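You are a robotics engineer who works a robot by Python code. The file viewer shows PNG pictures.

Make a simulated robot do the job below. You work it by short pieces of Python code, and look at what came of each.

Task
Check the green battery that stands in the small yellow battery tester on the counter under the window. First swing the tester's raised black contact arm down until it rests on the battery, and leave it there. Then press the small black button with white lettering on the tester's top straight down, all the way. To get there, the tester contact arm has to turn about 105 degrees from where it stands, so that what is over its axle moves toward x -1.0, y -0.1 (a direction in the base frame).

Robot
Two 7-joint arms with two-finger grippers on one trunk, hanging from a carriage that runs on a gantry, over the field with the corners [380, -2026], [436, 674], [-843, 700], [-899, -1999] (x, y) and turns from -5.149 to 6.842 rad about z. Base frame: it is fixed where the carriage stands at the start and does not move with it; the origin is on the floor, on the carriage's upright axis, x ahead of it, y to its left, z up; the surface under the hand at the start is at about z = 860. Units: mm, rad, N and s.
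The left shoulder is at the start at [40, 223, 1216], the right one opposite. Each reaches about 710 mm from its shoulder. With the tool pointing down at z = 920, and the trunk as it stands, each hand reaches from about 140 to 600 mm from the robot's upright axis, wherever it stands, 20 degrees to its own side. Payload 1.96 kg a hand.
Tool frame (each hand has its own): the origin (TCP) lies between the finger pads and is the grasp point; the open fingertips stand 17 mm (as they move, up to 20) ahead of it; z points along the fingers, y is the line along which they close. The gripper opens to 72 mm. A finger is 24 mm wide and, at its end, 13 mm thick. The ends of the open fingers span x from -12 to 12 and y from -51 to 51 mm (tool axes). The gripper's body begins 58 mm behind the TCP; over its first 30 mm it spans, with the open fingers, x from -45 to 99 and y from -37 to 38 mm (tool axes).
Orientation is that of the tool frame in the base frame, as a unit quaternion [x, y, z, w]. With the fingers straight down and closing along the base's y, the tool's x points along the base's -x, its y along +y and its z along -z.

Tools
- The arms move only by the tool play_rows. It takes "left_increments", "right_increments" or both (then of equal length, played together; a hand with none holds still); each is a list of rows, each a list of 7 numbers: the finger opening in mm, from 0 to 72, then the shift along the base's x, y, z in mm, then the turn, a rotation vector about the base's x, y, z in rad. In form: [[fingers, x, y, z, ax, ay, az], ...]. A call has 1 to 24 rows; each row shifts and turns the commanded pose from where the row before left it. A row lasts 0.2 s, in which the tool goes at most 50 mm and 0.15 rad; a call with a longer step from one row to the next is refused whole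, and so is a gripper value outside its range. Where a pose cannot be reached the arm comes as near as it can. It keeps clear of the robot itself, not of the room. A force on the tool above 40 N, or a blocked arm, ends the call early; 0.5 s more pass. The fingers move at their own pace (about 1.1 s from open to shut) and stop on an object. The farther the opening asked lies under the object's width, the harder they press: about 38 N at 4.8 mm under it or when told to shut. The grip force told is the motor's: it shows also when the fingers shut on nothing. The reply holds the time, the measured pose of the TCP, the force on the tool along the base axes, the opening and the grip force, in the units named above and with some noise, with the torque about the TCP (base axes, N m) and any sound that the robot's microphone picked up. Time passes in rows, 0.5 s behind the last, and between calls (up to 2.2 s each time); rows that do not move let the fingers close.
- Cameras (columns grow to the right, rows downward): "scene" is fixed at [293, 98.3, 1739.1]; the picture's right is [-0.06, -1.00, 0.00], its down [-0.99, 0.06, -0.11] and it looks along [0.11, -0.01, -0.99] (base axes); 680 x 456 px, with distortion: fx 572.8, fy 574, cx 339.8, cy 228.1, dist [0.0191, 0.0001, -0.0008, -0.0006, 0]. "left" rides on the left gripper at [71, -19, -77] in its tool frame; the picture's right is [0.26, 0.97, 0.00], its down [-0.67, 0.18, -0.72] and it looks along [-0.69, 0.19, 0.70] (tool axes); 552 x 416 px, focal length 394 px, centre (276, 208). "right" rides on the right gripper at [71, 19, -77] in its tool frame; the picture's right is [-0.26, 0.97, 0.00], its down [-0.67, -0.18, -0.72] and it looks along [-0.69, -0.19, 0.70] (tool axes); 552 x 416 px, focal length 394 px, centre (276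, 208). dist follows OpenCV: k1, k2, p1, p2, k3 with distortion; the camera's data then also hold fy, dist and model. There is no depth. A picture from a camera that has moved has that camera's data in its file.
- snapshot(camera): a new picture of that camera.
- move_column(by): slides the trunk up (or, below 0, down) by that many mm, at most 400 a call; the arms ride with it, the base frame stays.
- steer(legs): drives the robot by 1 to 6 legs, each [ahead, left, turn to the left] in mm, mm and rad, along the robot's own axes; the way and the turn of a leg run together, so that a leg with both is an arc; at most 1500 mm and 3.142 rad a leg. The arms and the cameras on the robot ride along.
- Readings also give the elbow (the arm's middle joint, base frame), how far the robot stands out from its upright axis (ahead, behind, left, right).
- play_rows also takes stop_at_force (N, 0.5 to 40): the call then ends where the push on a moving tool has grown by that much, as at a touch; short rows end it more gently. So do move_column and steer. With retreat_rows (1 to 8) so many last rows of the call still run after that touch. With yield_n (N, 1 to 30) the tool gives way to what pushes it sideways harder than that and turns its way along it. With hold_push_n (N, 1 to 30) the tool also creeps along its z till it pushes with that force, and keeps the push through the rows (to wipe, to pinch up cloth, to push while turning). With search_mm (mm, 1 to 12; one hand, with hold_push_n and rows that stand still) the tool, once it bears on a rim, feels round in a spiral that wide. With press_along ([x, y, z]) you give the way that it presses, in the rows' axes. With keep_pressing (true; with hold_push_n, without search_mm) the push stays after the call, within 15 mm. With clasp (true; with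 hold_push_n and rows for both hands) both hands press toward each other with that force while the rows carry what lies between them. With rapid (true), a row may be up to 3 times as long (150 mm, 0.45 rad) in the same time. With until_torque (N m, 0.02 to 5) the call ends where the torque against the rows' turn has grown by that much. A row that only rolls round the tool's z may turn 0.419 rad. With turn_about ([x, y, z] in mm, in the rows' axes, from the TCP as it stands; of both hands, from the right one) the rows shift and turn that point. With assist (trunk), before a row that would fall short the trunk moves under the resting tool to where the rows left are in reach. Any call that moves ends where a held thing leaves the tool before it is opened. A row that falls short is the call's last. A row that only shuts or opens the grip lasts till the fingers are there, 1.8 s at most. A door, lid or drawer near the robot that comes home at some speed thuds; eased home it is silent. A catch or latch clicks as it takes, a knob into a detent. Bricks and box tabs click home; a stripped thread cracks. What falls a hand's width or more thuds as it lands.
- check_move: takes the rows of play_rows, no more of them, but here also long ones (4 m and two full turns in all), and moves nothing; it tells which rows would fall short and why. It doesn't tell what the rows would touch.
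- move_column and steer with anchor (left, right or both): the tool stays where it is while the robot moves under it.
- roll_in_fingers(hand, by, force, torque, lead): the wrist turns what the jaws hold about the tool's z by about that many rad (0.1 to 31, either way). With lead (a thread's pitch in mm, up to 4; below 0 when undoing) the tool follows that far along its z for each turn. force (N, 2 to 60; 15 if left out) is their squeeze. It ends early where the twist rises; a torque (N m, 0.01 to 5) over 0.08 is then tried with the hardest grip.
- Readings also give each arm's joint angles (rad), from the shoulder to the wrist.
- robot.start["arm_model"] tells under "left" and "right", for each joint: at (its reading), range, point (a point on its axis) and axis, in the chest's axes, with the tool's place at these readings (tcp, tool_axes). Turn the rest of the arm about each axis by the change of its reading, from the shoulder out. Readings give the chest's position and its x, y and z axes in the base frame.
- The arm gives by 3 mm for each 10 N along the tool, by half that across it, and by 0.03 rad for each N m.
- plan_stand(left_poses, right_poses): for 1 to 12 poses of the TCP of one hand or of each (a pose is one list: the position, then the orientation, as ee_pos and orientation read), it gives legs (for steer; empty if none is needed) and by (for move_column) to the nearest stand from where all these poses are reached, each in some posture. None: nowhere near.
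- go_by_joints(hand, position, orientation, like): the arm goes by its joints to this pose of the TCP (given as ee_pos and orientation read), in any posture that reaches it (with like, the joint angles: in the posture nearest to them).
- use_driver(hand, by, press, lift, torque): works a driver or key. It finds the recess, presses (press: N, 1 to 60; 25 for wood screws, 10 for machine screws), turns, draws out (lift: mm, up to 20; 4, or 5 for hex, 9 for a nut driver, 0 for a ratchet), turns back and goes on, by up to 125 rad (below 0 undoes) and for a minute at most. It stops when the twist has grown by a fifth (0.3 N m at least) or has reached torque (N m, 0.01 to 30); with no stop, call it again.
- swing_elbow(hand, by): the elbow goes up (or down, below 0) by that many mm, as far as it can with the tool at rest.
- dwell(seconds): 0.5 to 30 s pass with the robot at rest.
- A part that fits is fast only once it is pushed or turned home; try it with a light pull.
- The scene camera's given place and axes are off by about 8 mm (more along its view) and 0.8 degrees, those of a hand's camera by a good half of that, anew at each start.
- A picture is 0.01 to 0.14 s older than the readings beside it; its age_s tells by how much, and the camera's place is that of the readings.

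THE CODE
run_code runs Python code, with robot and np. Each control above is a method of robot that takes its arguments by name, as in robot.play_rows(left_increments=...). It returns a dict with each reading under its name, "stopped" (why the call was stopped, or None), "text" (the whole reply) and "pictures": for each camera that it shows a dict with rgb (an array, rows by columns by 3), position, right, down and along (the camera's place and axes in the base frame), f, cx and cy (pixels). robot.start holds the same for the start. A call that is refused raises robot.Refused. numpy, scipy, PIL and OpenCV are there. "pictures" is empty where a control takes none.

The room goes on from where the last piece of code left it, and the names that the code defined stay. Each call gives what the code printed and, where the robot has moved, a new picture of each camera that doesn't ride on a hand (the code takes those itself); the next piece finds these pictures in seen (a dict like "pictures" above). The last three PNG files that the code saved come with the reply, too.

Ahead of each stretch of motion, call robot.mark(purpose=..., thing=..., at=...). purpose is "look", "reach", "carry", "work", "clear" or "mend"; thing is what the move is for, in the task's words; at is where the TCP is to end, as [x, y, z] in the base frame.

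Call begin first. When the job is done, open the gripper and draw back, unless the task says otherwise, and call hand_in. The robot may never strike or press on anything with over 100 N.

Request:
begin()

```text
The code runs in /workdir/runs/start0.
t: 0.0
left_ee_pos: [445.0, 286.9, 1143.5]
left_orientation: [0.0, 1.0, 0.0, 0.0]
left_force: [-0.4, -0.8, 0.7]
left_moment: [-0.01, 0.01, -0.01]
left_gripper_width: 71.8
left_finger_force: 0.1
left_joint angles: [2.606, 0.084, -0.131, 1.534, 0.01, -1.065, -0.164]
left_elbow: [197.3, 249.0, 1424.7]
right_ee_pos: [365.5, -35.9, 1189.5]
right_orientation: [0.0, 1.0, 0.0, 0.001]
right_force: [0.3, -0.6, -0.8]
right_moment: [0.01, 0.01, -0.02]
right_gripper_width: 71.9
right_finger_force: 0.1
right_joint angles: [2.698, -0.04, 0.796, 1.606, 0.665, -1.1, 0.143]
right_elbow: [167.3, -190.9, 1442.2]
trunk travel left (down, up): [-539.0, 301.0]
robot x, y, heading: [1.7, -3.7, -0.007]
stands out: [491.0, 94.0, 339.0, 284.0]
chest position: [-0.9, -0.5, 1215.6]
chest axes: [[1.0, 0.0, 0.0], [0.0, 1.0, 0.0], [0.0, 0.0, 1.0]]
at 0 s; pictures: scene
```

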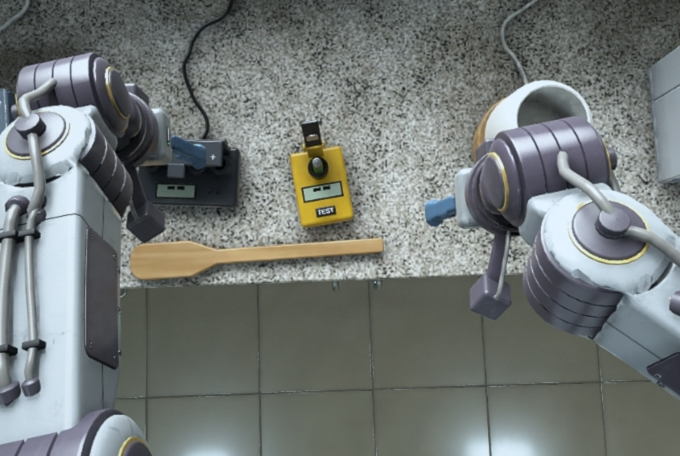

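```python
from PIL import Image
import cv2, json
print(robot.start.keys())
S=robot.start['pictures']['scene']
print({k:v for k,v in S.items() if k!='rgb'})
def crop(p,box,sc,name):
    im=Image.fromarray(p['rgb']).crop(box)
    im=im.resize((im.width*sc,im.height*sc),Image.BICUBIC); im.save(name)
crop(S,(270,105,380,240),7,'s.png')
L=robot.snapshot(camera='left')['pictures']['left']
R=robot.snapshot(camera='right')['pictures']['right']
crop(L,(0,0,552,416),2,'l.png');crop(R,(0,0,552,416),2,'r.png')
for p in (L,R): print({k:v for k,v in p.items() if k!='rgb'})
print(robot.start['arm_model'])
```

```text
dict_keys(['stopped', 'text', 't', 'left_ee_pos', 'left_orientation', 'left_force', 'left_moment', 'left_gripper_width', 'left_finger_force', 'left_joint angles', 'left_elbow', 'right_ee_pos', 'right_orientation', 'right_force', 'right_moment', 'right_gripper_width', 'right_finger_force', 'right_joint angles', 'right_elbow', 'trunk travel left (down, up)', 'robot x, y, heading', 'stands out', 'chest position', 'chest axes', 'pictures', 'arm_model'])
{'position': array([ 293. ,   98.3, 1739.1]), 'right': array([-0.0623, -0.9981,  0.    ]), 'down': array([-0.9922,  0.062 , -0.108 ]), 'along': array([ 0.1078, -0.0067, -0.9941]), 'f': 572.8, 'cx': 339.8, 'cy': 228.1, 'fy': 574.0, 'dist': array([ 0.0191,  0.0001, -0.0008, -0.0006,  0.    ]), 'model': 'radial', 'age_s': 0.032}
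{'position': array([ 374. ,  267.5, 1221.4]), 'right': array([-2.625e-01,  9.649e-01,  9.000e-04]), 'down': array([0.6749, 0.1829, 0.7149]), 'along': array([ 0.6897,  0.1882, -0.6992]), 'f': 393.9, 'cx': 276.0, 'cy': 208.0, 'age_s': 0.042}
{'position': array([ 295.9,  -18.2, 1265.6]), 'right': array([ 2.625e-01,  9.650e-01, -8.000e-04]), 'down': array([ 0.6732, -0.1825,  0.7166]), 'along': array([ 0.6913, -0.1886, -0.6975]), 'f': 393.9, 'cx': 276.0, 'cy': 208.0, 'age_s': 0.043}
{'left': {'at': [2.60578, 0.08412, -0.13125, 1.53467, 0.00995, -1.06517, -0.16458], 'range': [[-1.15192, 2.96706], [-0.40143, 2.56563], [-2.56563, 2.56563], [0.03491, 2.51327], [-1.46608, 1.46608], [-2.00713, 2.00713], [-3.00197, 3.00197]], 'point': [[40.0, 157.9, 0.0], [40.0, 222.7, 0.0], [79.8, 229.3, 67.0], [196.1, 248.2, 209.0], [385.7, 277.6, 134.4], [445.6, 287.6, 100.8], [445.6, 287.6, 45.8]], 'axis': [[0.0, -1.0, 0.0], [-0.8598, 0.0, 0.5106], [-0.5088, -0.0841, -0.8568], [-0.1551, 0.9879, -0.0048], [0.4779, 0.0793, 0.8748], [0.1637, -0.9865, 0.0], [0.0001, 0.0, 1.0]], 'slides': [False, False, False, False, False, False, False], 'tcp': [445.6, 287.5, -72.2], 'tool_axes': [[-1.0, 0.0001, 0.0001], [0.0001, 1.0, 0.0], [-0.0001, 0.0, -1.0]]}, 'right': {'at': [2.69863, -0.04049, 0.79535, 1.60535, 0.66567, -1.09921, 0.14329], 'range': [[-1.15192, 2.96706], [-0.40143, 2.56563], [-2.56563, 2.56563], [0.03491, 2.51327], [-1.46608, 1.46608], [-2.00713, 2.00713], [-3.00197, 3.00197]], 'point': [[40.0, -157.9, 0.0], [40.0, -222.7, 0.0], [73.5, -219.5, 70.6], [168.8, -192.3, 226.2], [304.7, -45.3, 178.1], [365.9, -36.5, 146.6], [365.9, -36.5, 91.6]], 'axis': [[0.0, -1.0, 0.0], [0.9035, 0.0, -0.4286], [0.4282, 0.0405, 0.9028], [-0.6573, 0.6995, 0.2804], [-0.4494, -0.0651, -0.891], [0.1433, -0.9897, 0.0001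], [0.0003, 0.0, -1.0]], 'slides': [False, False, False, False, False, False, False], 'tcp': [366.0, -36.5, -26.4], 'tool_axes': [[-1.0, -0.0004, -0.0003], [-0.0004, 1.0, 0.0], [0.0003, 0.0, -1.0]]}}
at 0 s; pictures: s.png, l.png, r.png
```

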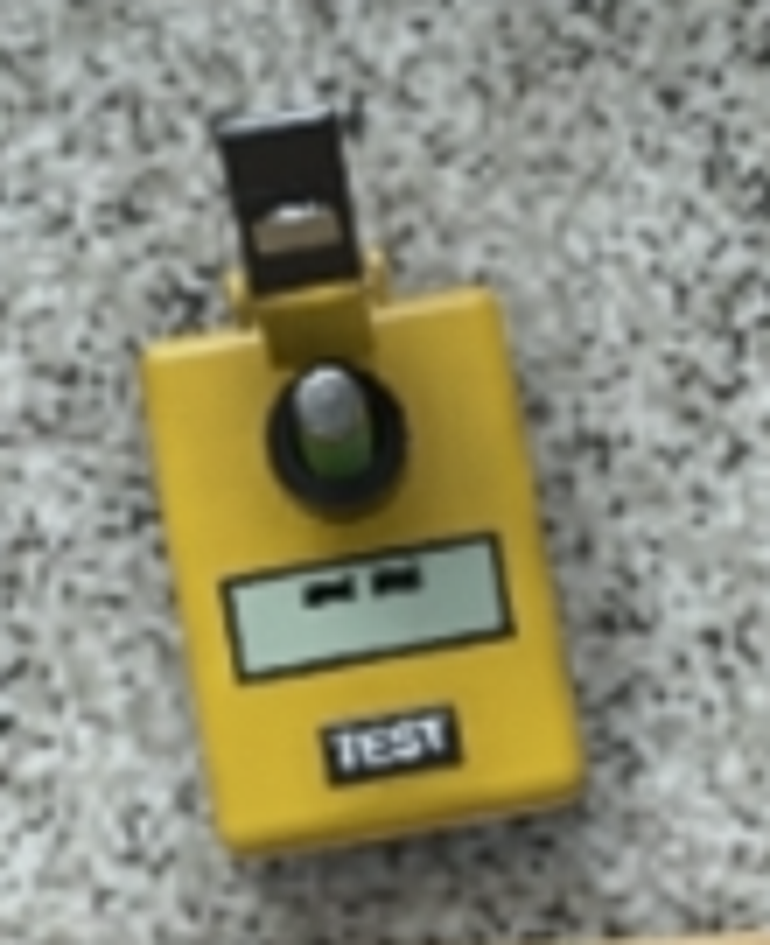

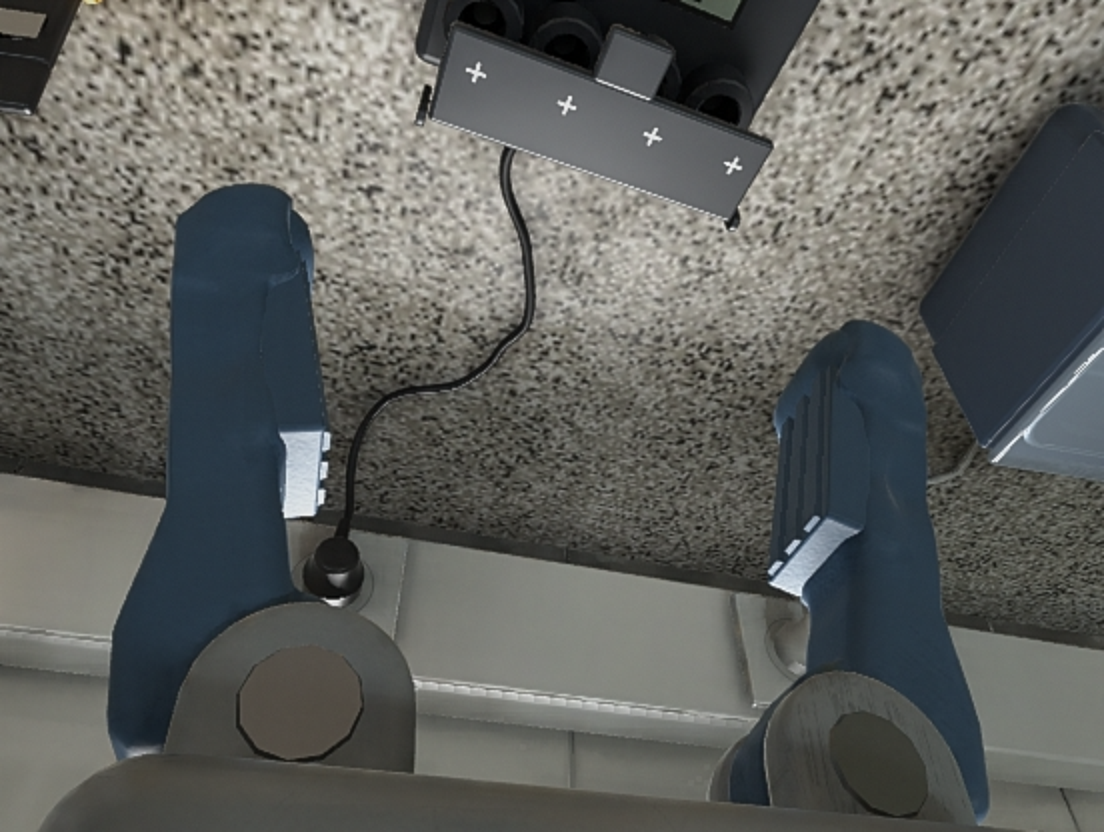

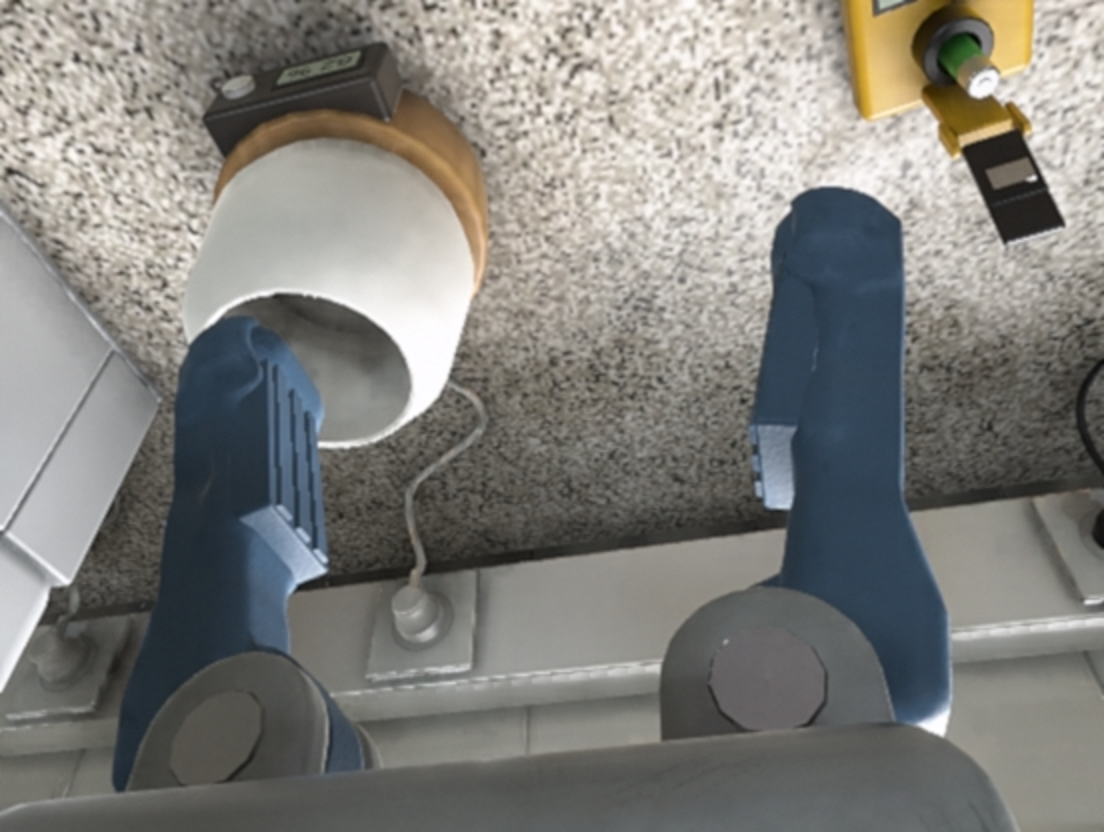

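```python
crop(R,(410,0,552,135),7,'r.png')
crop(L,(0,0,80,80),8,'l.png')
# average a number of scene snapshots
ims=[robot.snapshot(camera='scene')['pictures']['scene']['rgb'].astype(float) for i in range(6)]
Sa=dict(S); Sa['rgb']=np.mean(ims,0).astype(np.uint8)
crop(Sa,(285,112,360,192),12,'s.png')
```

```text
at 0 s; pictures: r.png, l.png, s.png
```

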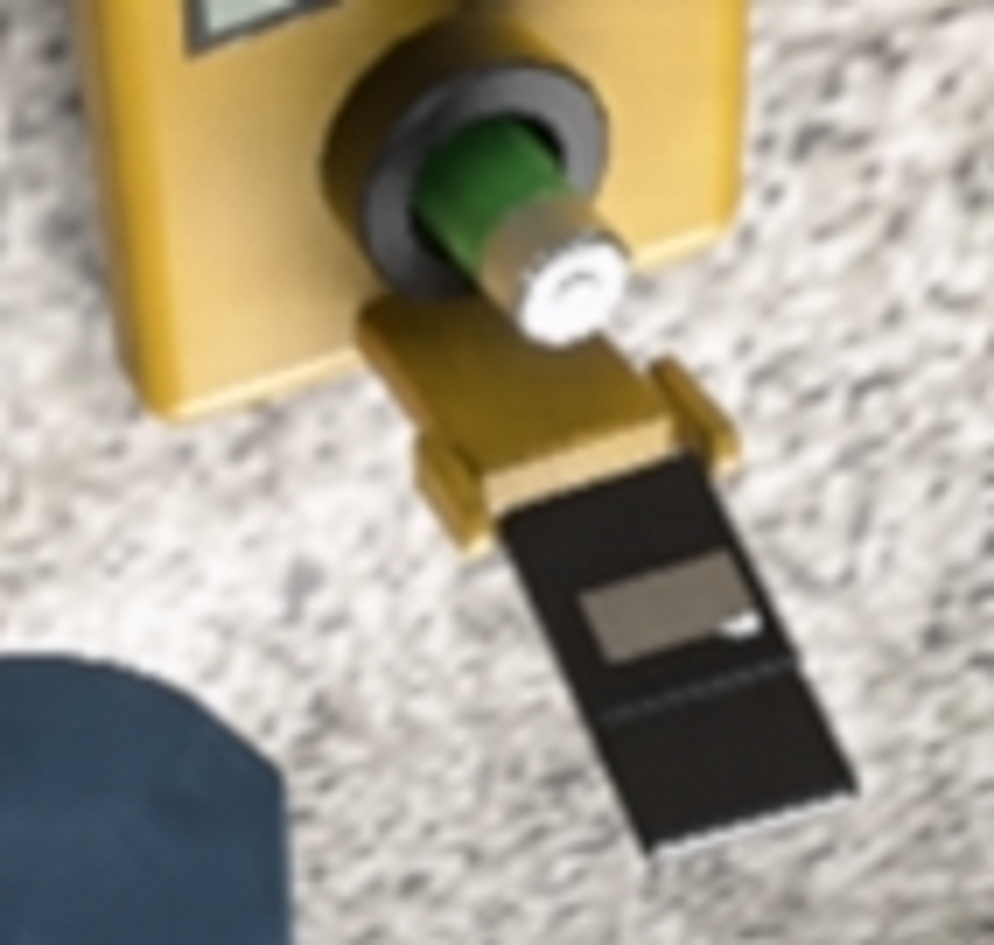

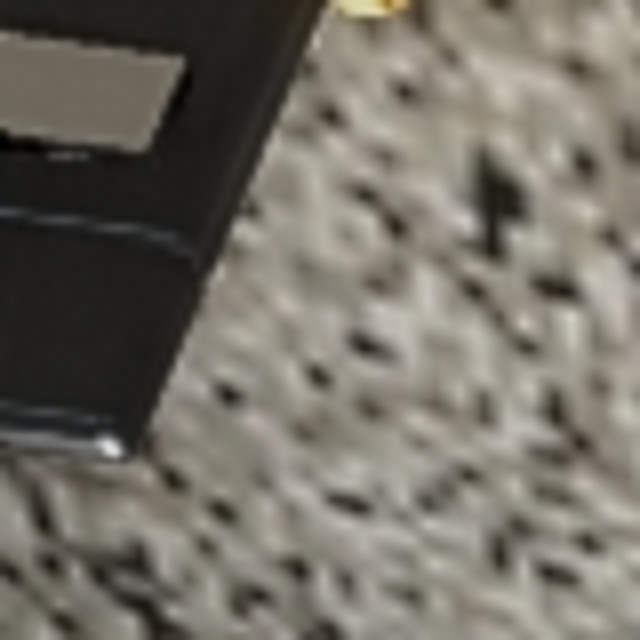

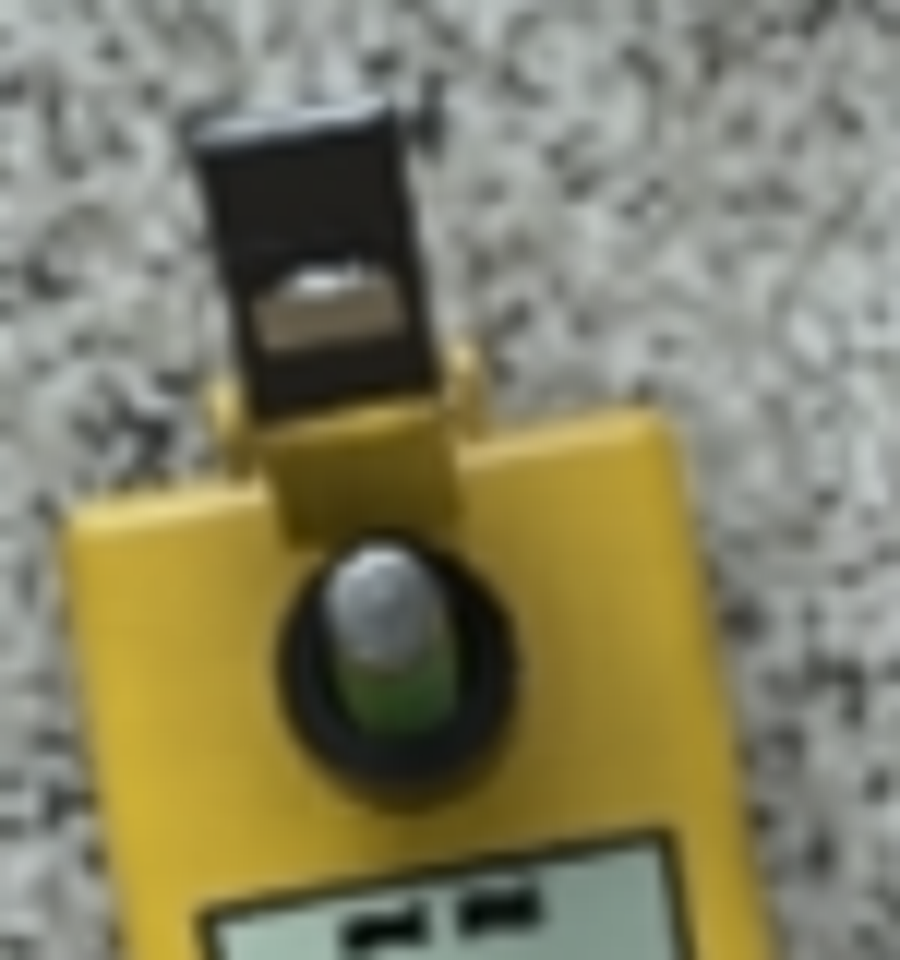

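```python
def ray(p,u,v):
    u-=0.5; v-=0.5
    if 'dist' in p:
        K=np.array([[p['f'],0,p['cx']],[0,p['fy'],p['cy']],[0,0,1]])
        x,y=cv2.undistortPoints(np.array([[[u,v]]],float),K,np.array(p['dist']))[0,0]
    else:
        x=(u-p['cx'])/p['f']; y=(v-p['cy'])/p['f']
    d=p['along']+x*p['right']+y*p['down']
    return np.array(p['position']),d/np.linalg.norm(d)
def tri(rs):
    A=np.zeros((3,3));b=np.zeros(3)
    for o,d in rs:
        M=np.eye(3)-np.outer(d,d);A+=M;b+=M@o
    X=np.linalg.solve(A,b)
    return X.round(1),[round(float(np.linalg.norm(np.cross(X-o,d))),1) for o,d in rs]
def atz(r,z):
    o,d=r; return (o+d*(z-o[2])/d[2]).round(1)
def proj(p,X):
    d=np.array(X,float)-p['position']; z=d@p['along']
    return p['cx']+p['f']*(d@p['right'])/z+.5, p['cy']+p.get('fy',p['f'])*(d@p['down'])/z+.5
s=lambda u,v: ray(S,285+u/12,112+v/12)
r=lambda u,v: ray(R,410+u/7,v/7)
l=lambda u,v: ray(L,u/8,v/8)
print('tip+y',tri([s(195,145),r(858,792)]),tri([s(195,145),r(858,792),l(135,450)]),tri([r(858,792),l(135,450)]))
print('tip-y',tri([s(393,113),r(648,855)]))
print('plate +y low',tri([s(262,352),r(725,548)]),tri([r(725,548),l(187,58)]))
print('plate -y low',tri([s(405,330),r(580,598)]))
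print('bat',tri([s(383,600),r(575,292)]))
print('base+y',tri([s(250,423),r(695,452)]))
print('base-y',tri([s(440,395),r(500,518)]))
print('ear+y',tri([s(225,395),r(728,460)]))
print('ear-y',tri([s(462,358),r(475,545)]))
print('body+y',tri([s(70,520),r(730,228)]))
print('body-y',tri([s(660,412),r(172,415)]))
print('disp',tri([s(675,828),r(190,55)]))
for z in (880,885,890,895): print(z,atz(ray(S,270+391/7,105+747/7),z))
```

```text
tip+y (array([519.1, 136.6, 986.8]), [0.5, 0.5]) (array([521.9, 138.6, 981.5]), [2.0, 1.5, 1.4]) (array([523.2, 139.4, 980.9]), [0.8, 0.8])
tip-y (array([521.3, 114. , 987.4]), [0.6, 0.6])
plate +y low (array([503.2, 131.8, 956. ]), [0.3, 0.3]) (array([505.4, 133.9, 951.3]), [1.0, 1.0])
plate -y low (array([504.3, 115. , 957.9]), [0.3, 0.3])
bat (array([478.1, 120.2, 933.5]), [0.2, 0.2])
base+y (array([499.2, 134.3, 939.8]), [0.5, 0.5])
base-y (array([500.9, 111.4, 941.6]), [0.7, 0.7])
ear+y (array([502. , 137.7, 940.2]), [0.4, 0.4])
ear-y (array([505.1, 108.9, 940.3]), [0.2, 0.2])
body+y (array([502.5, 160.8, 882.5]), [0.0, 0.0])
body-y (array([510.3,  86.2, 884.1]), [1.5, 1.5])
disp (array([456.4,  86.7, 891.1]), [0.1, 0.1])
880 [413.1 112.7 880. ]
885 [412.4 112.6 885. ]
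890 [411.7 112.6 890. ]
895 [411.  112.5 895. ]
at 0 s; pictures: none, as the robot has not moved
```

```python
from scipy.spatial.transform import Rotation as Ro
from scipy.interpolate import CubicSpline
def show(o):
    print(o['stopped'],{k:o[k] for k in ('t','left_ee_pos','left_orientation','left_force','left_moment','left_gripper_width','left_finger_force')})
    for ln in o['text'].split('\n'):
        if not ln.startswith(('left_','right_','t:','trunk','robot x','stands','chest')): print('   ',ln)
def path_rows(pts,n,grip,rot=(0,0,0)):
    pts=np.array(pts,float)
    d=np.r_[0,np.cumsum(np.linalg.norm(np.diff(pts,axis=0),axis=1))]; d/=d[-1]
    cs=CubicSpline(d,pts,bc_type='natural')
    t=np.linspace(0,1,n+1); e=0.35*t+0.65*(3*t**2-2*t**3)
    P=cs(e)
    return [[grip,*map(float,P[i+1]-P[i]),*map(float,np.array(rot)*(e[i+1]-e[i]))] for i in range(n)]
p0=np.array(robot.start['left_ee_pos'])
yaw=0.10
W1=np.array([482,160,1060.])
rows=path_rows([p0,W1],8,0,(0,0,yaw))
chk=robot.check_move(left_increments=rows+[[0,64,-32,-30,0,0,0],[0,0,0,-42,0,0,0],[0,-70,-7,-30,0,0,0],[0,-64,-8,10,0,0,0],[0,0,0,-65,0,0,0]])
print(chk['text'])
robot.mark(purpose='reach',thing="tester's black contact arm",at=[546,128,990])
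o=robot.play_rows(left_increments=rows); show(o)
L1=robot.snapshot(camera='left')['pictures']['left']; crop(L1,(0,0,552,416),2,'l.png')
R1=robot.snapshot(camera='right')['pictures']['right']; crop(R1,(0,0,552,416),2,'r.png')
```

```text
every row is in reach
None {'t': 2.0, 'left_ee_pos': [483.2, 160.8, 1059.8], 'left_orientation': [-0.047, 0.999, 0.002, 0.001], 'left_force': [0.5, -0.1, -0.6], 'left_moment': [-0.01, 0.0, -0.01], 'left_gripper_width': 0.2, 'left_finger_force': 30.6}
    left joints allow a turn about the tool's z of: [4.014, -3.665]
at 2 s; pictures: scene, l.png, r.png
```

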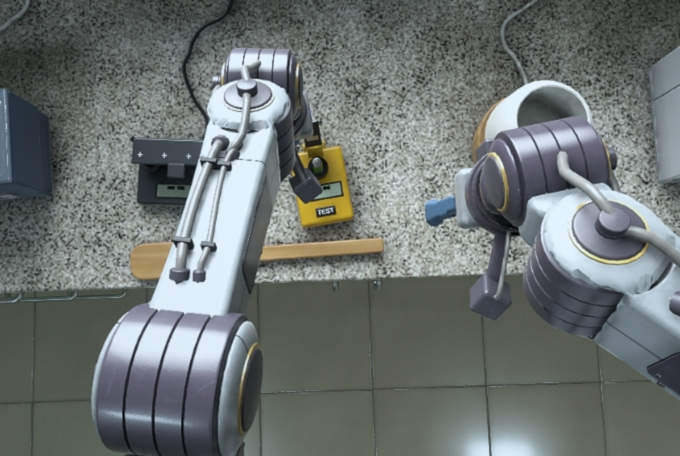

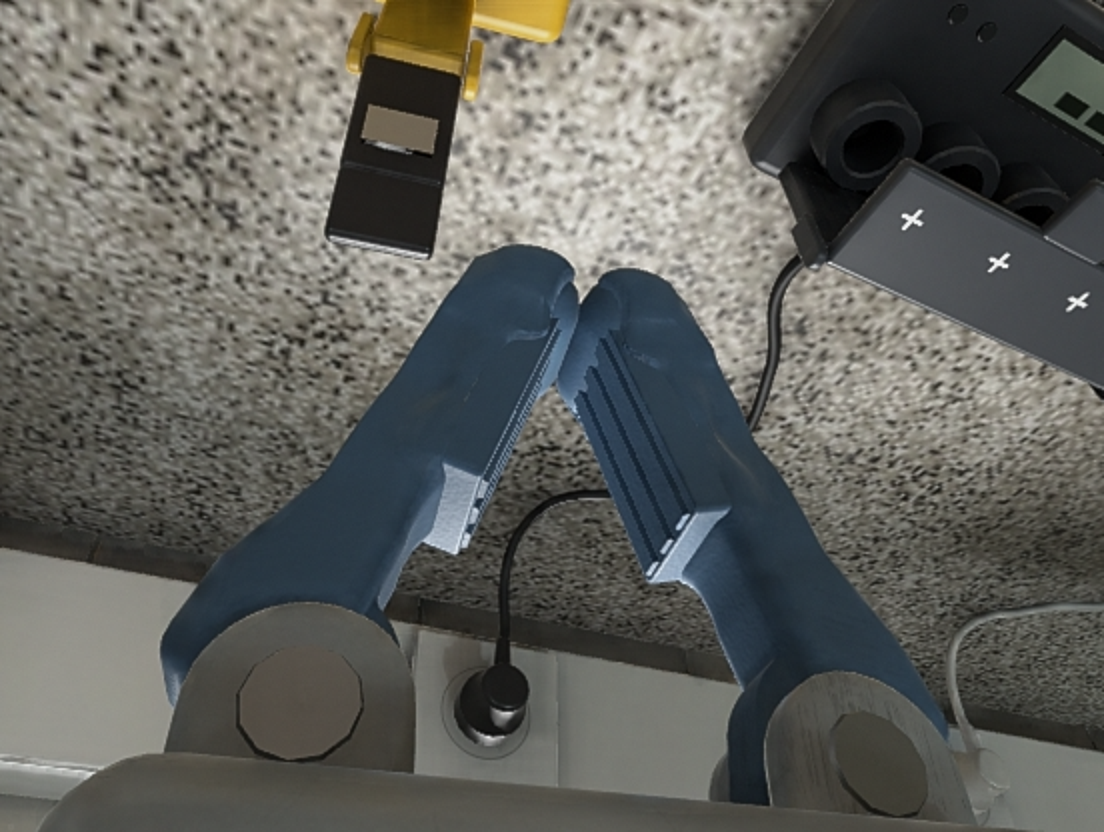

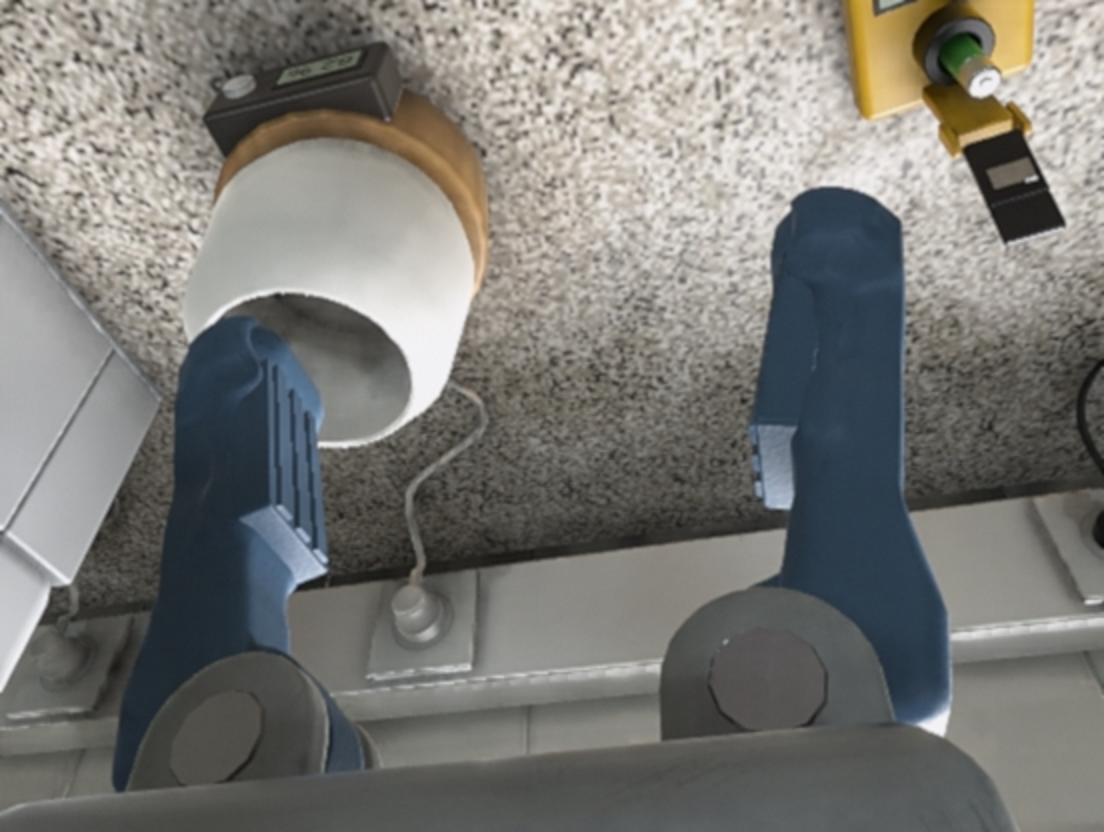

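```python
l1=lambda u,v: ray(L1,u/2,v/2)
for nm,a,b,c in [('tip+y',s(195,145),r(858,792),l1(432,252)),('tip-y',s(393,113),r(648,855),l1(325,236)),
  ('plate+y',s(262,352),r(725,548),l1(438,120)),('plate-y',s(405,330),r(580,598),l1(368,105)),
  ('base+y',s(250,423),r(695,452),l1(461,75)),('base-y',s(440,395),r(500,518),l1(367,54)),
  ('ear+y',s(225,395),r(728,460),l1(470,92)),('ear-y',s(462,358),r(475,545),l1(353,66)),
  ('body+y',s(70,520),r(730,228),l1(556,39))]:
    print(nm,tri([a,b,c]),tri([b,c]))
print('tip+y L-L1',tri([l(135,450),l1(432,252)]))
print('plate+y L-L1',tri([l(187,58),l1(438,120)]))
Rm=Ro.from_quat(o['left_orientation']); tp=np.array(o['left_ee_pos'])
im=cv2.resize(L1['rgb'],None,fx=4,fy=4,interpolation=cv2.INTER_CUBIC)
for x in (-12,0,12):
  for y in (-13,0,13):
    for z in (10,20):
      u,v=proj(L1,tp+Rm.apply([x,y,z])); cv2.circle(im,(int(u*4),int(v*4)),4,(255,0,0) if z==20 else (0,255,0),-1)
Image.fromarray(im[0:1000,560:1600]).save('l.png')
```

```text
tip+y (array([521.5, 140. , 982.1]), [3.1, 2.0, 4.3]) (array([530.6, 144.9, 971. ]), [1.3, 1.3])
tip-y (array([524.4, 116.9, 982.5]), [3.0, 1.6, 3.5]) (array([531.6, 119.6, 974.7]), [0.4, 0.4])
plate+y (array([505.5, 134.9, 950.8]), [2.8, 1.5, 3.5]) (array([510.6, 138.1, 943. ]), [1.4, 1.4])
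plate-y (array([507.4, 118.2, 951.1]), [3.2, 1.6, 3.5]) (array([512.3, 120.8, 944.4]), [1.3, 1.3])
base+y (array([501.2, 137.6, 933.9]), [2.7, 2.2, 3.9]) (array([505.4, 140.7, 926.7]), [2.4, 2.4])
base-y (array([503.8, 114.5, 934. ]), [2.8, 2.2, 3.3]) (array([507.7, 116.6, 928.4]), [1.9, 1.9])
ear+y (array([503.9, 140.9, 934.7]), [3.2, 1.2, 3.8]) (array([508. , 144.5, 927.2]), [1.7, 1.7])
ear-y (array([508.2, 111.8, 933. ]), [2.9, 1.6, 3.1]) (array([511.8, 113.9, 927.7]), [1.4, 1.4])
body+y (array([503.6, 164.1, 878. ]), [3.0, 1.9, 4.6]) (array([508.3, 168.8, 867.4]), [2.5, 2.5])
tip+y L-L1 (array([517.3, 143.8, 988.3]), [0.3, 0.3])
plate+y L-L1 (array([500.8, 138.1, 959.2]), [0.3, 0.3])
at 2 s; pictures: l.png
```

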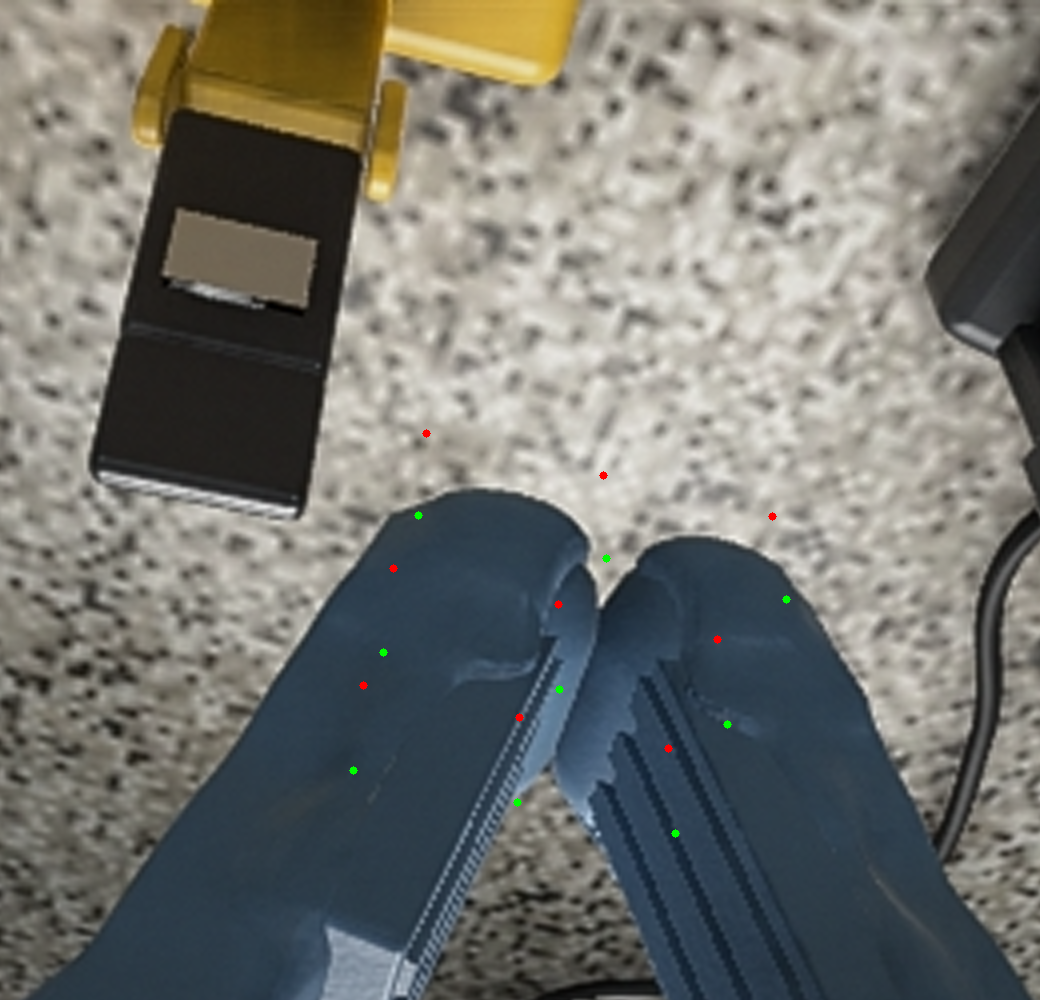

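```python
from scipy.optimize import least_squares
st=robot.start
views={'S':(S,'scene'),'R':(R,'right'),'L':(L,'left'),'L1':(L1,'left')}
sp=lambda u,v:(285+u/12,112+v/12); rp=lambda u,v:(410+u/7,v/7); lp=lambda u,v:(u/8,v/8); l1p=lambda u,v:((560+u)/4,v/4)
h=lambda u,v:(u/2,v/2)
obs={'tip+y':dict(S=sp(193,145),R=rp(858,792),L=lp(135,448),L1=l1p(303,505)),
'tip-y':dict(S=sp(395,113),R=rp(648,855),L1=l1p(90,467)),
'plate+y':dict(S=sp(262,352),R=rp(725,548),L=lp(187,58),L1=l1p(318,241)),
'plate-y':dict(S=sp(405,330),R=rp(580,598),L1=l1p(177,209)),
'base+y':dict(S=sp(250,423),R=rp(695,452),L1=l1p(362,153)),
'base-y':dict(S=sp(440,395),R=rp(500,518),L1=l1p(174,108)),
'ear+y':dict(S=sp(225,395),R=rp(728,460),L1=l1p(380,190)),
'ear-y':dict(S=sp(462,358),R=rp(475,545),L1=l1p(148,135)),
'body+y':dict(S=sp(70,520),R=rp(730,228),L1=l1p(550,75)),
'body-y':dict(S=sp(660,412),R=rp(172,415)),
'bat':dict(S=sp(383,600),R=rp(575,292)),
'disp':dict(S=sp(675,828),R=rp(190,55)),
'c1':dict(L=h(476,72),L1=h(911,219)),
'c2':dict(L=h(567,104),L1=h(998,262),S=(188.5,156.5)),
'c3':dict(L=h(653,136),L1=h(1077,301),S=(164.5,156)),
'plug':dict(L=h(337,555),L1=h(506,686)),
}
tool_obs=[('L','left',[h(300,703),h(878,762)]),('R','right',[h(216,737),h(768,678)])]
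def adj(p,c):
    B=np.array([p['right'],p['down'],p['along']]).T
    B2=B@Ro.from_rotvec(c[3:]).as_matrix()
    q=dict(p); q['position']=p['position']+B@c[:3]; q['right'],q['down'],q['along']=B2.T
    return q
def BA():
    names=list(obs); cams=['scene','left','right']
    X0=np.array([tri([ray(views[k][0],*uv) for k,uv in obs[n].items()])[0] for n in names])
    def f(x):
        C={c:x[6*i:6*i+6] for i,c in enumerate(cams)}; cap=x[18:21]; X=x[21:].reshape(-1,3)
        V={k:adj(p,C[c]) for k,(p,c) in views.items()}
        res=[C['scene'][:3]/[4.5,4.5,8],C['scene'][3:]/0.009]+[C[c][:3]/2.5 for c in cams[1:]]+[C[c][3:]/0.005 for c in cams[1:]]
        for n,P in zip(names,X):
            for k,uv in obs[n].items(): res.append((np.array(proj(V[k],P))-uv)/(0.5 if k[0]=='S' else 1.5))
        for k,hd,uvs in tool_obs:
            Rm=Ro.from_quat(st[hd+'_orientation']); t=np.array(st[hd+'_ee_pos'])
            for sg,uv in zip((-1,1),uvs): res.append((np.array(proj(V[k],t+Rm.apply(cap*[1,sg,1])))-uv)/5)
        return np.concatenate(res)
    sol=least_squares(f,np.r_[np.zeros(18),[20,20,-50],X0.ravel()],x_scale='jac')
    x=sol.x; C={c:x[6*i:6*i+6] for i,c in enumerate(cams)}
    sd=np.sqrt(np.diag(np.linalg.inv(sol.jac.T@sol.jac)))[21:].reshape(-1,3)
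    print('cost',sol.cost,{c:v.round(3) for c,v in C.items()},x[18:21])
    for n,P,e in zip(names,x[21:].reshape(-1,3),sd): print(n,P.round(1),e.round(1))
    return C,dict(zip(names,x[21:].reshape(-1,3)))
C,PT=BA()
```

```text
cost 10.005143752803745 {'scene': array([-1.776e+00, -2.891e+00,  9.930e+00, -3.000e-03, -5.000e-03,
       -4.000e-03]), 'left': array([-1.005e+00, -1.413e+00,  6.090e-01, -4.000e-03,  1.000e-03,
       -0.000e+00]), 'right': array([ 3.715e+00, -2.350e-01, -3.619e+00, -0.000e+00,  4.000e-03,
       -3.000e-03])} [ 13.34842338  23.3617799  -51.40142868]
tip+y [518.  142.9 986.8] [2.  1.2 2.5]
tip-y [519.7 120.1 988.7] [2.3 1.2 3. ]
plate+y [501.5 137.6 957.9] [2.1 1.3 2.7]
plate-y [503.4 121.3 958.3] [2.4 1.2 3.7]
base+y [498.  140.4 939.9] [2.4 1.4 4.2]
base-y [499.8 117.8 941.5] [2.4 1.3 4. ]
ear+y [500.9 143.6 941.1] [2.4 1.4 4.1]
ear-y [504.3 115.3 940.6] [2.4 1.3 4. ]
body+y [501.1 166.7 882.6] [2.6 1.7 5.2]
body-y [510.4  92.3 882.9] [2.9 1.5 6.1]
bat [477.4 126.3 933.3] [2.4 1.4 4.6]
disp [456.8  93.2 888.2] [2.7 1.4 6.1]
c1 [490.9 270.7 940.8] [2.2 1.8 2.8]
c2 [494.3 305.7 939.7] [2.1 1.8 2.7]
c3 [497.2 339.6 939.6] [2.2 1.9 2.8]
plug [781.9 246.7 955.6] [6.3 2.4 4.2]
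at 2 s; pictures: none, as the robot has not moved
```

```python
cur=np.array(o['left_ee_pos'])
rows=path_rows([cur,[526,143,1031],[542,135.5,1009],[545,134,989]],7,0)
robot.mark(purpose='reach',thing="tester's black contact arm",at=[545,134,989])
o=robot.play_rows(left_increments=rows); show(o)
L2=robot.snapshot(camera='left')['pictures']['left']; crop(L2,(0,0,552,416),2,'l.png')
R2=robot.snapshot(camera='right')['pictures']['right']; crop(R2,(392,0,552,180),5,'r.png')
```

```text
None {'t': 4.0, 'left_ee_pos': [545.2, 134.3, 988.3], 'left_orientation': [-0.047, 0.999, 0.001, 0.001], 'left_force': [-0.5, 0.3, -0.9], 'left_moment': [-0.01, 0.01, -0.01], 'left_gripper_width': 0.2, 'left_finger_force': 30.3}
    left joints allow a turn about the tool's z of: [4.014, -3.491]
at 4 s; pictures: scene, l.png, r.png
```

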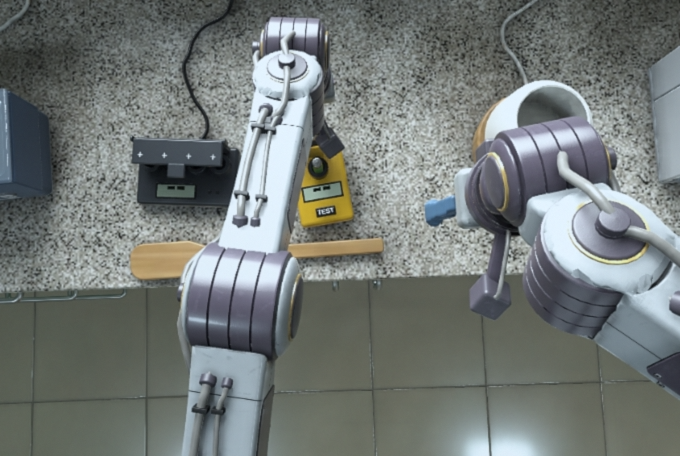

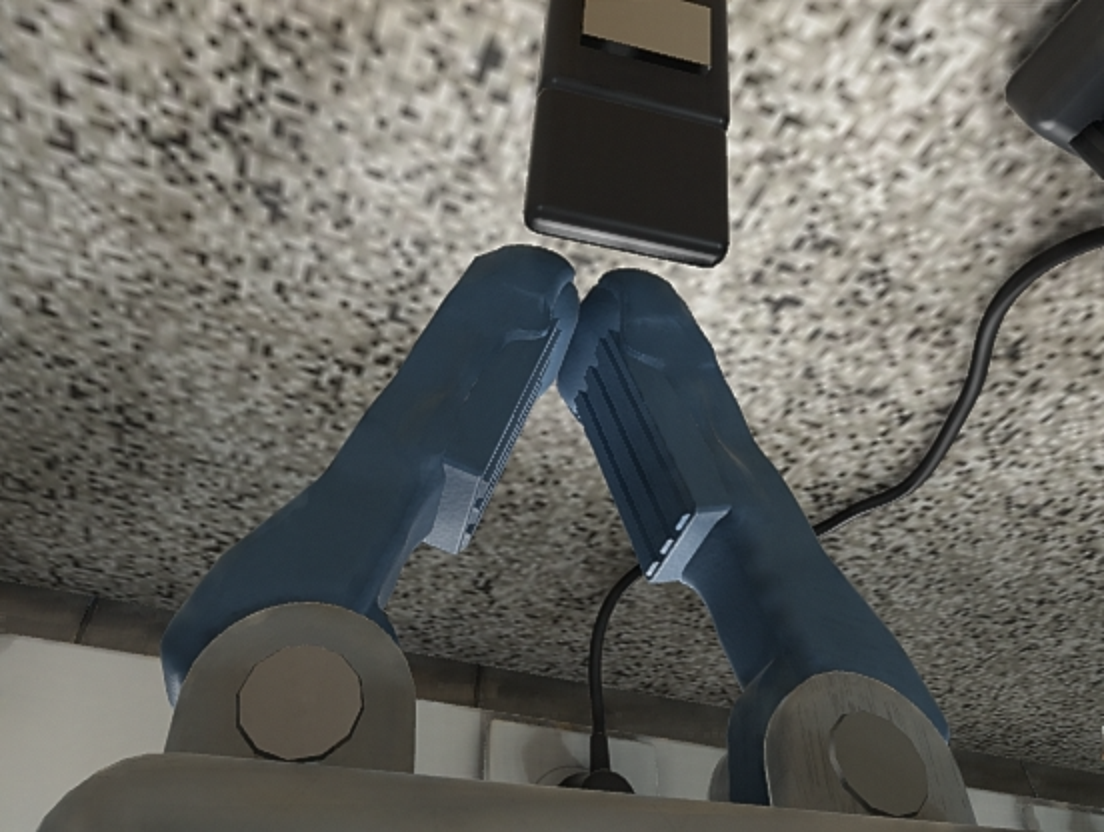

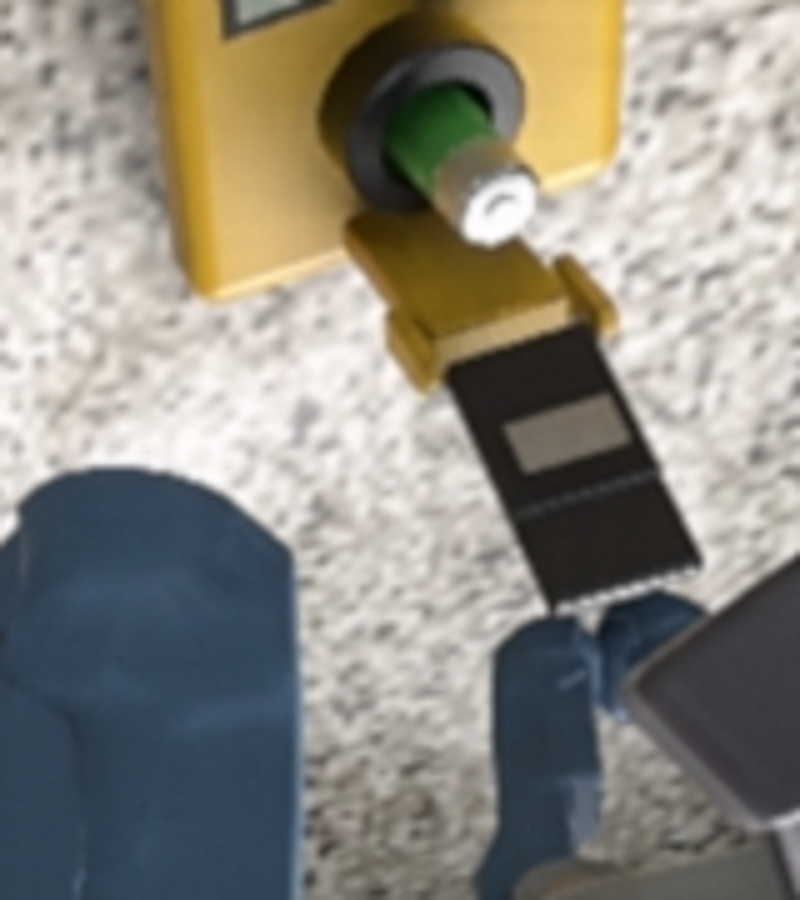

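```python
views['L2']=(L2,'left')
obs['tip+y']['L2']=h(728,255); obs['tip-y']['L2']=h(524,218)
obs['plate+y']['L2']=h(711,8)
obs['pl2+y']=dict(L2=h(710,66),L1=l1p(308,307),L=lp(148,152),R=rp(762,622))
obs['pl2-y']=dict(L2=h(581,33),L1=l1p(162,276),R=rp(612,665))
C,PT=BA()
```

```text
cost 13.511228695137385 {'scene': array([-2.4820e+00, -2.4750e+00,  1.0816e+01, -2.0000e-03, -4.0000e-03,
       -4.0000e-03]), 'left': array([-1.779, -1.09 ,  0.96 , -0.003,  0.003, -0.   ]), 'right': array([ 4.325e+00, -8.600e-02, -3.524e+00, -1.000e-03,  4.000e-03,
       -4.000e-03])} [ 11.3911226   23.96129062 -50.74481362]
tip+y [517.  143.3 988.5] [1.9 1.2 2.2]
tip-y [519.2 120.  990.3] [2.1 1.1 2.7]
plate+y [501.6 137.7 958.6] [1.9 1.2 2.4]
plate-y [502.9 121.3 960.1] [2.2 1.2 3.4]
base+y [497.6 140.2 941.7] [2.3 1.3 3.8]
base-y [499.4 117.7 943.4] [2.3 1.2 3.7]
ear+y [500.5 143.4 942.9] [2.3 1.3 3.7]
ear-y [503.9 115.2 942.5] [2.3 1.2 3.6]
body+y [500.8 166.5 884.4] [2.5 1.6 4.8]
body-y [510.   92.4 884.8] [2.8 1.4 5.7]
bat [477.1 126.3 934.8] [2.3 1.4 4.3]
disp [456.5  93.3 890. ] [2.5 1.4 5.7]
c1 [491.3 270.6 940.7] [2.1 1.7 2.8]
c2 [494.5 305.5 939.7] [2.1 1.7 2.7]
c3 [497.4 339.4 939.7] [2.1 1.8 2.7]
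plug [782.4 246.8 955.2] [6.3 2.2 4.1]
pl2+y [505.2 138.1 968. ] [1.9 1.2 2.4]
pl2-y [506.7 121.9 969.2] [2.  1.2 3. ]
at 4 s; pictures: none, as the robot has not moved
```

```python
H=np.array([502,129.3,940.]); U=np.array([np.cos(.11),np.sin(.11),0]); Z=np.array([0,0,1.])
def tcp(th,r_):
    t=np.radians(th); a=-np.cos(t)*U+np.sin(t)*Z; n=np.sin(t)*U+np.cos(t)*Z
    return H+r_*a+12.5*n+9*Z
def lin_rows(pts,grip=0):
    pts=np.array(pts,float); return [[grip,*map(float,d),0,0,0] for d in np.diff(pts,axis=0)]
cur=np.array(o['left_ee_pos']); end=tcp(62,38)
rows=lin_rows(np.linspace(cur,end,11))
robot.mark(purpose='work',thing="tester's black contact arm",at=tcp(5,31).round(1).tolist())
o=robot.play_rows(left_increments=rows,stop_at_force=5); show(o)
L3=robot.snapshot(camera='left')['pictures']['left']; crop(L3,(0,0,552,416),2,'l.png')
R3=robot.snapshot(camera='right')['pictures']['right']; crop(R3,(392,0,552,180),5,'r.png')
```

```text
None {'t': 6.4, 'left_ee_pos': [494.6, 129.3, 988.9], 'left_orientation': [-0.047, 0.999, 0.001, 0.002], 'left_force': [0.5, -0.3, 0.8], 'left_moment': [0.0, 0.0, 0.0], 'left_gripper_width': 0.2, 'left_finger_force': 30.9}
    left joints allow a turn about the tool's z of: [4.014, -3.665]
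at 6 s; pictures: scene, l.png, r.png
```

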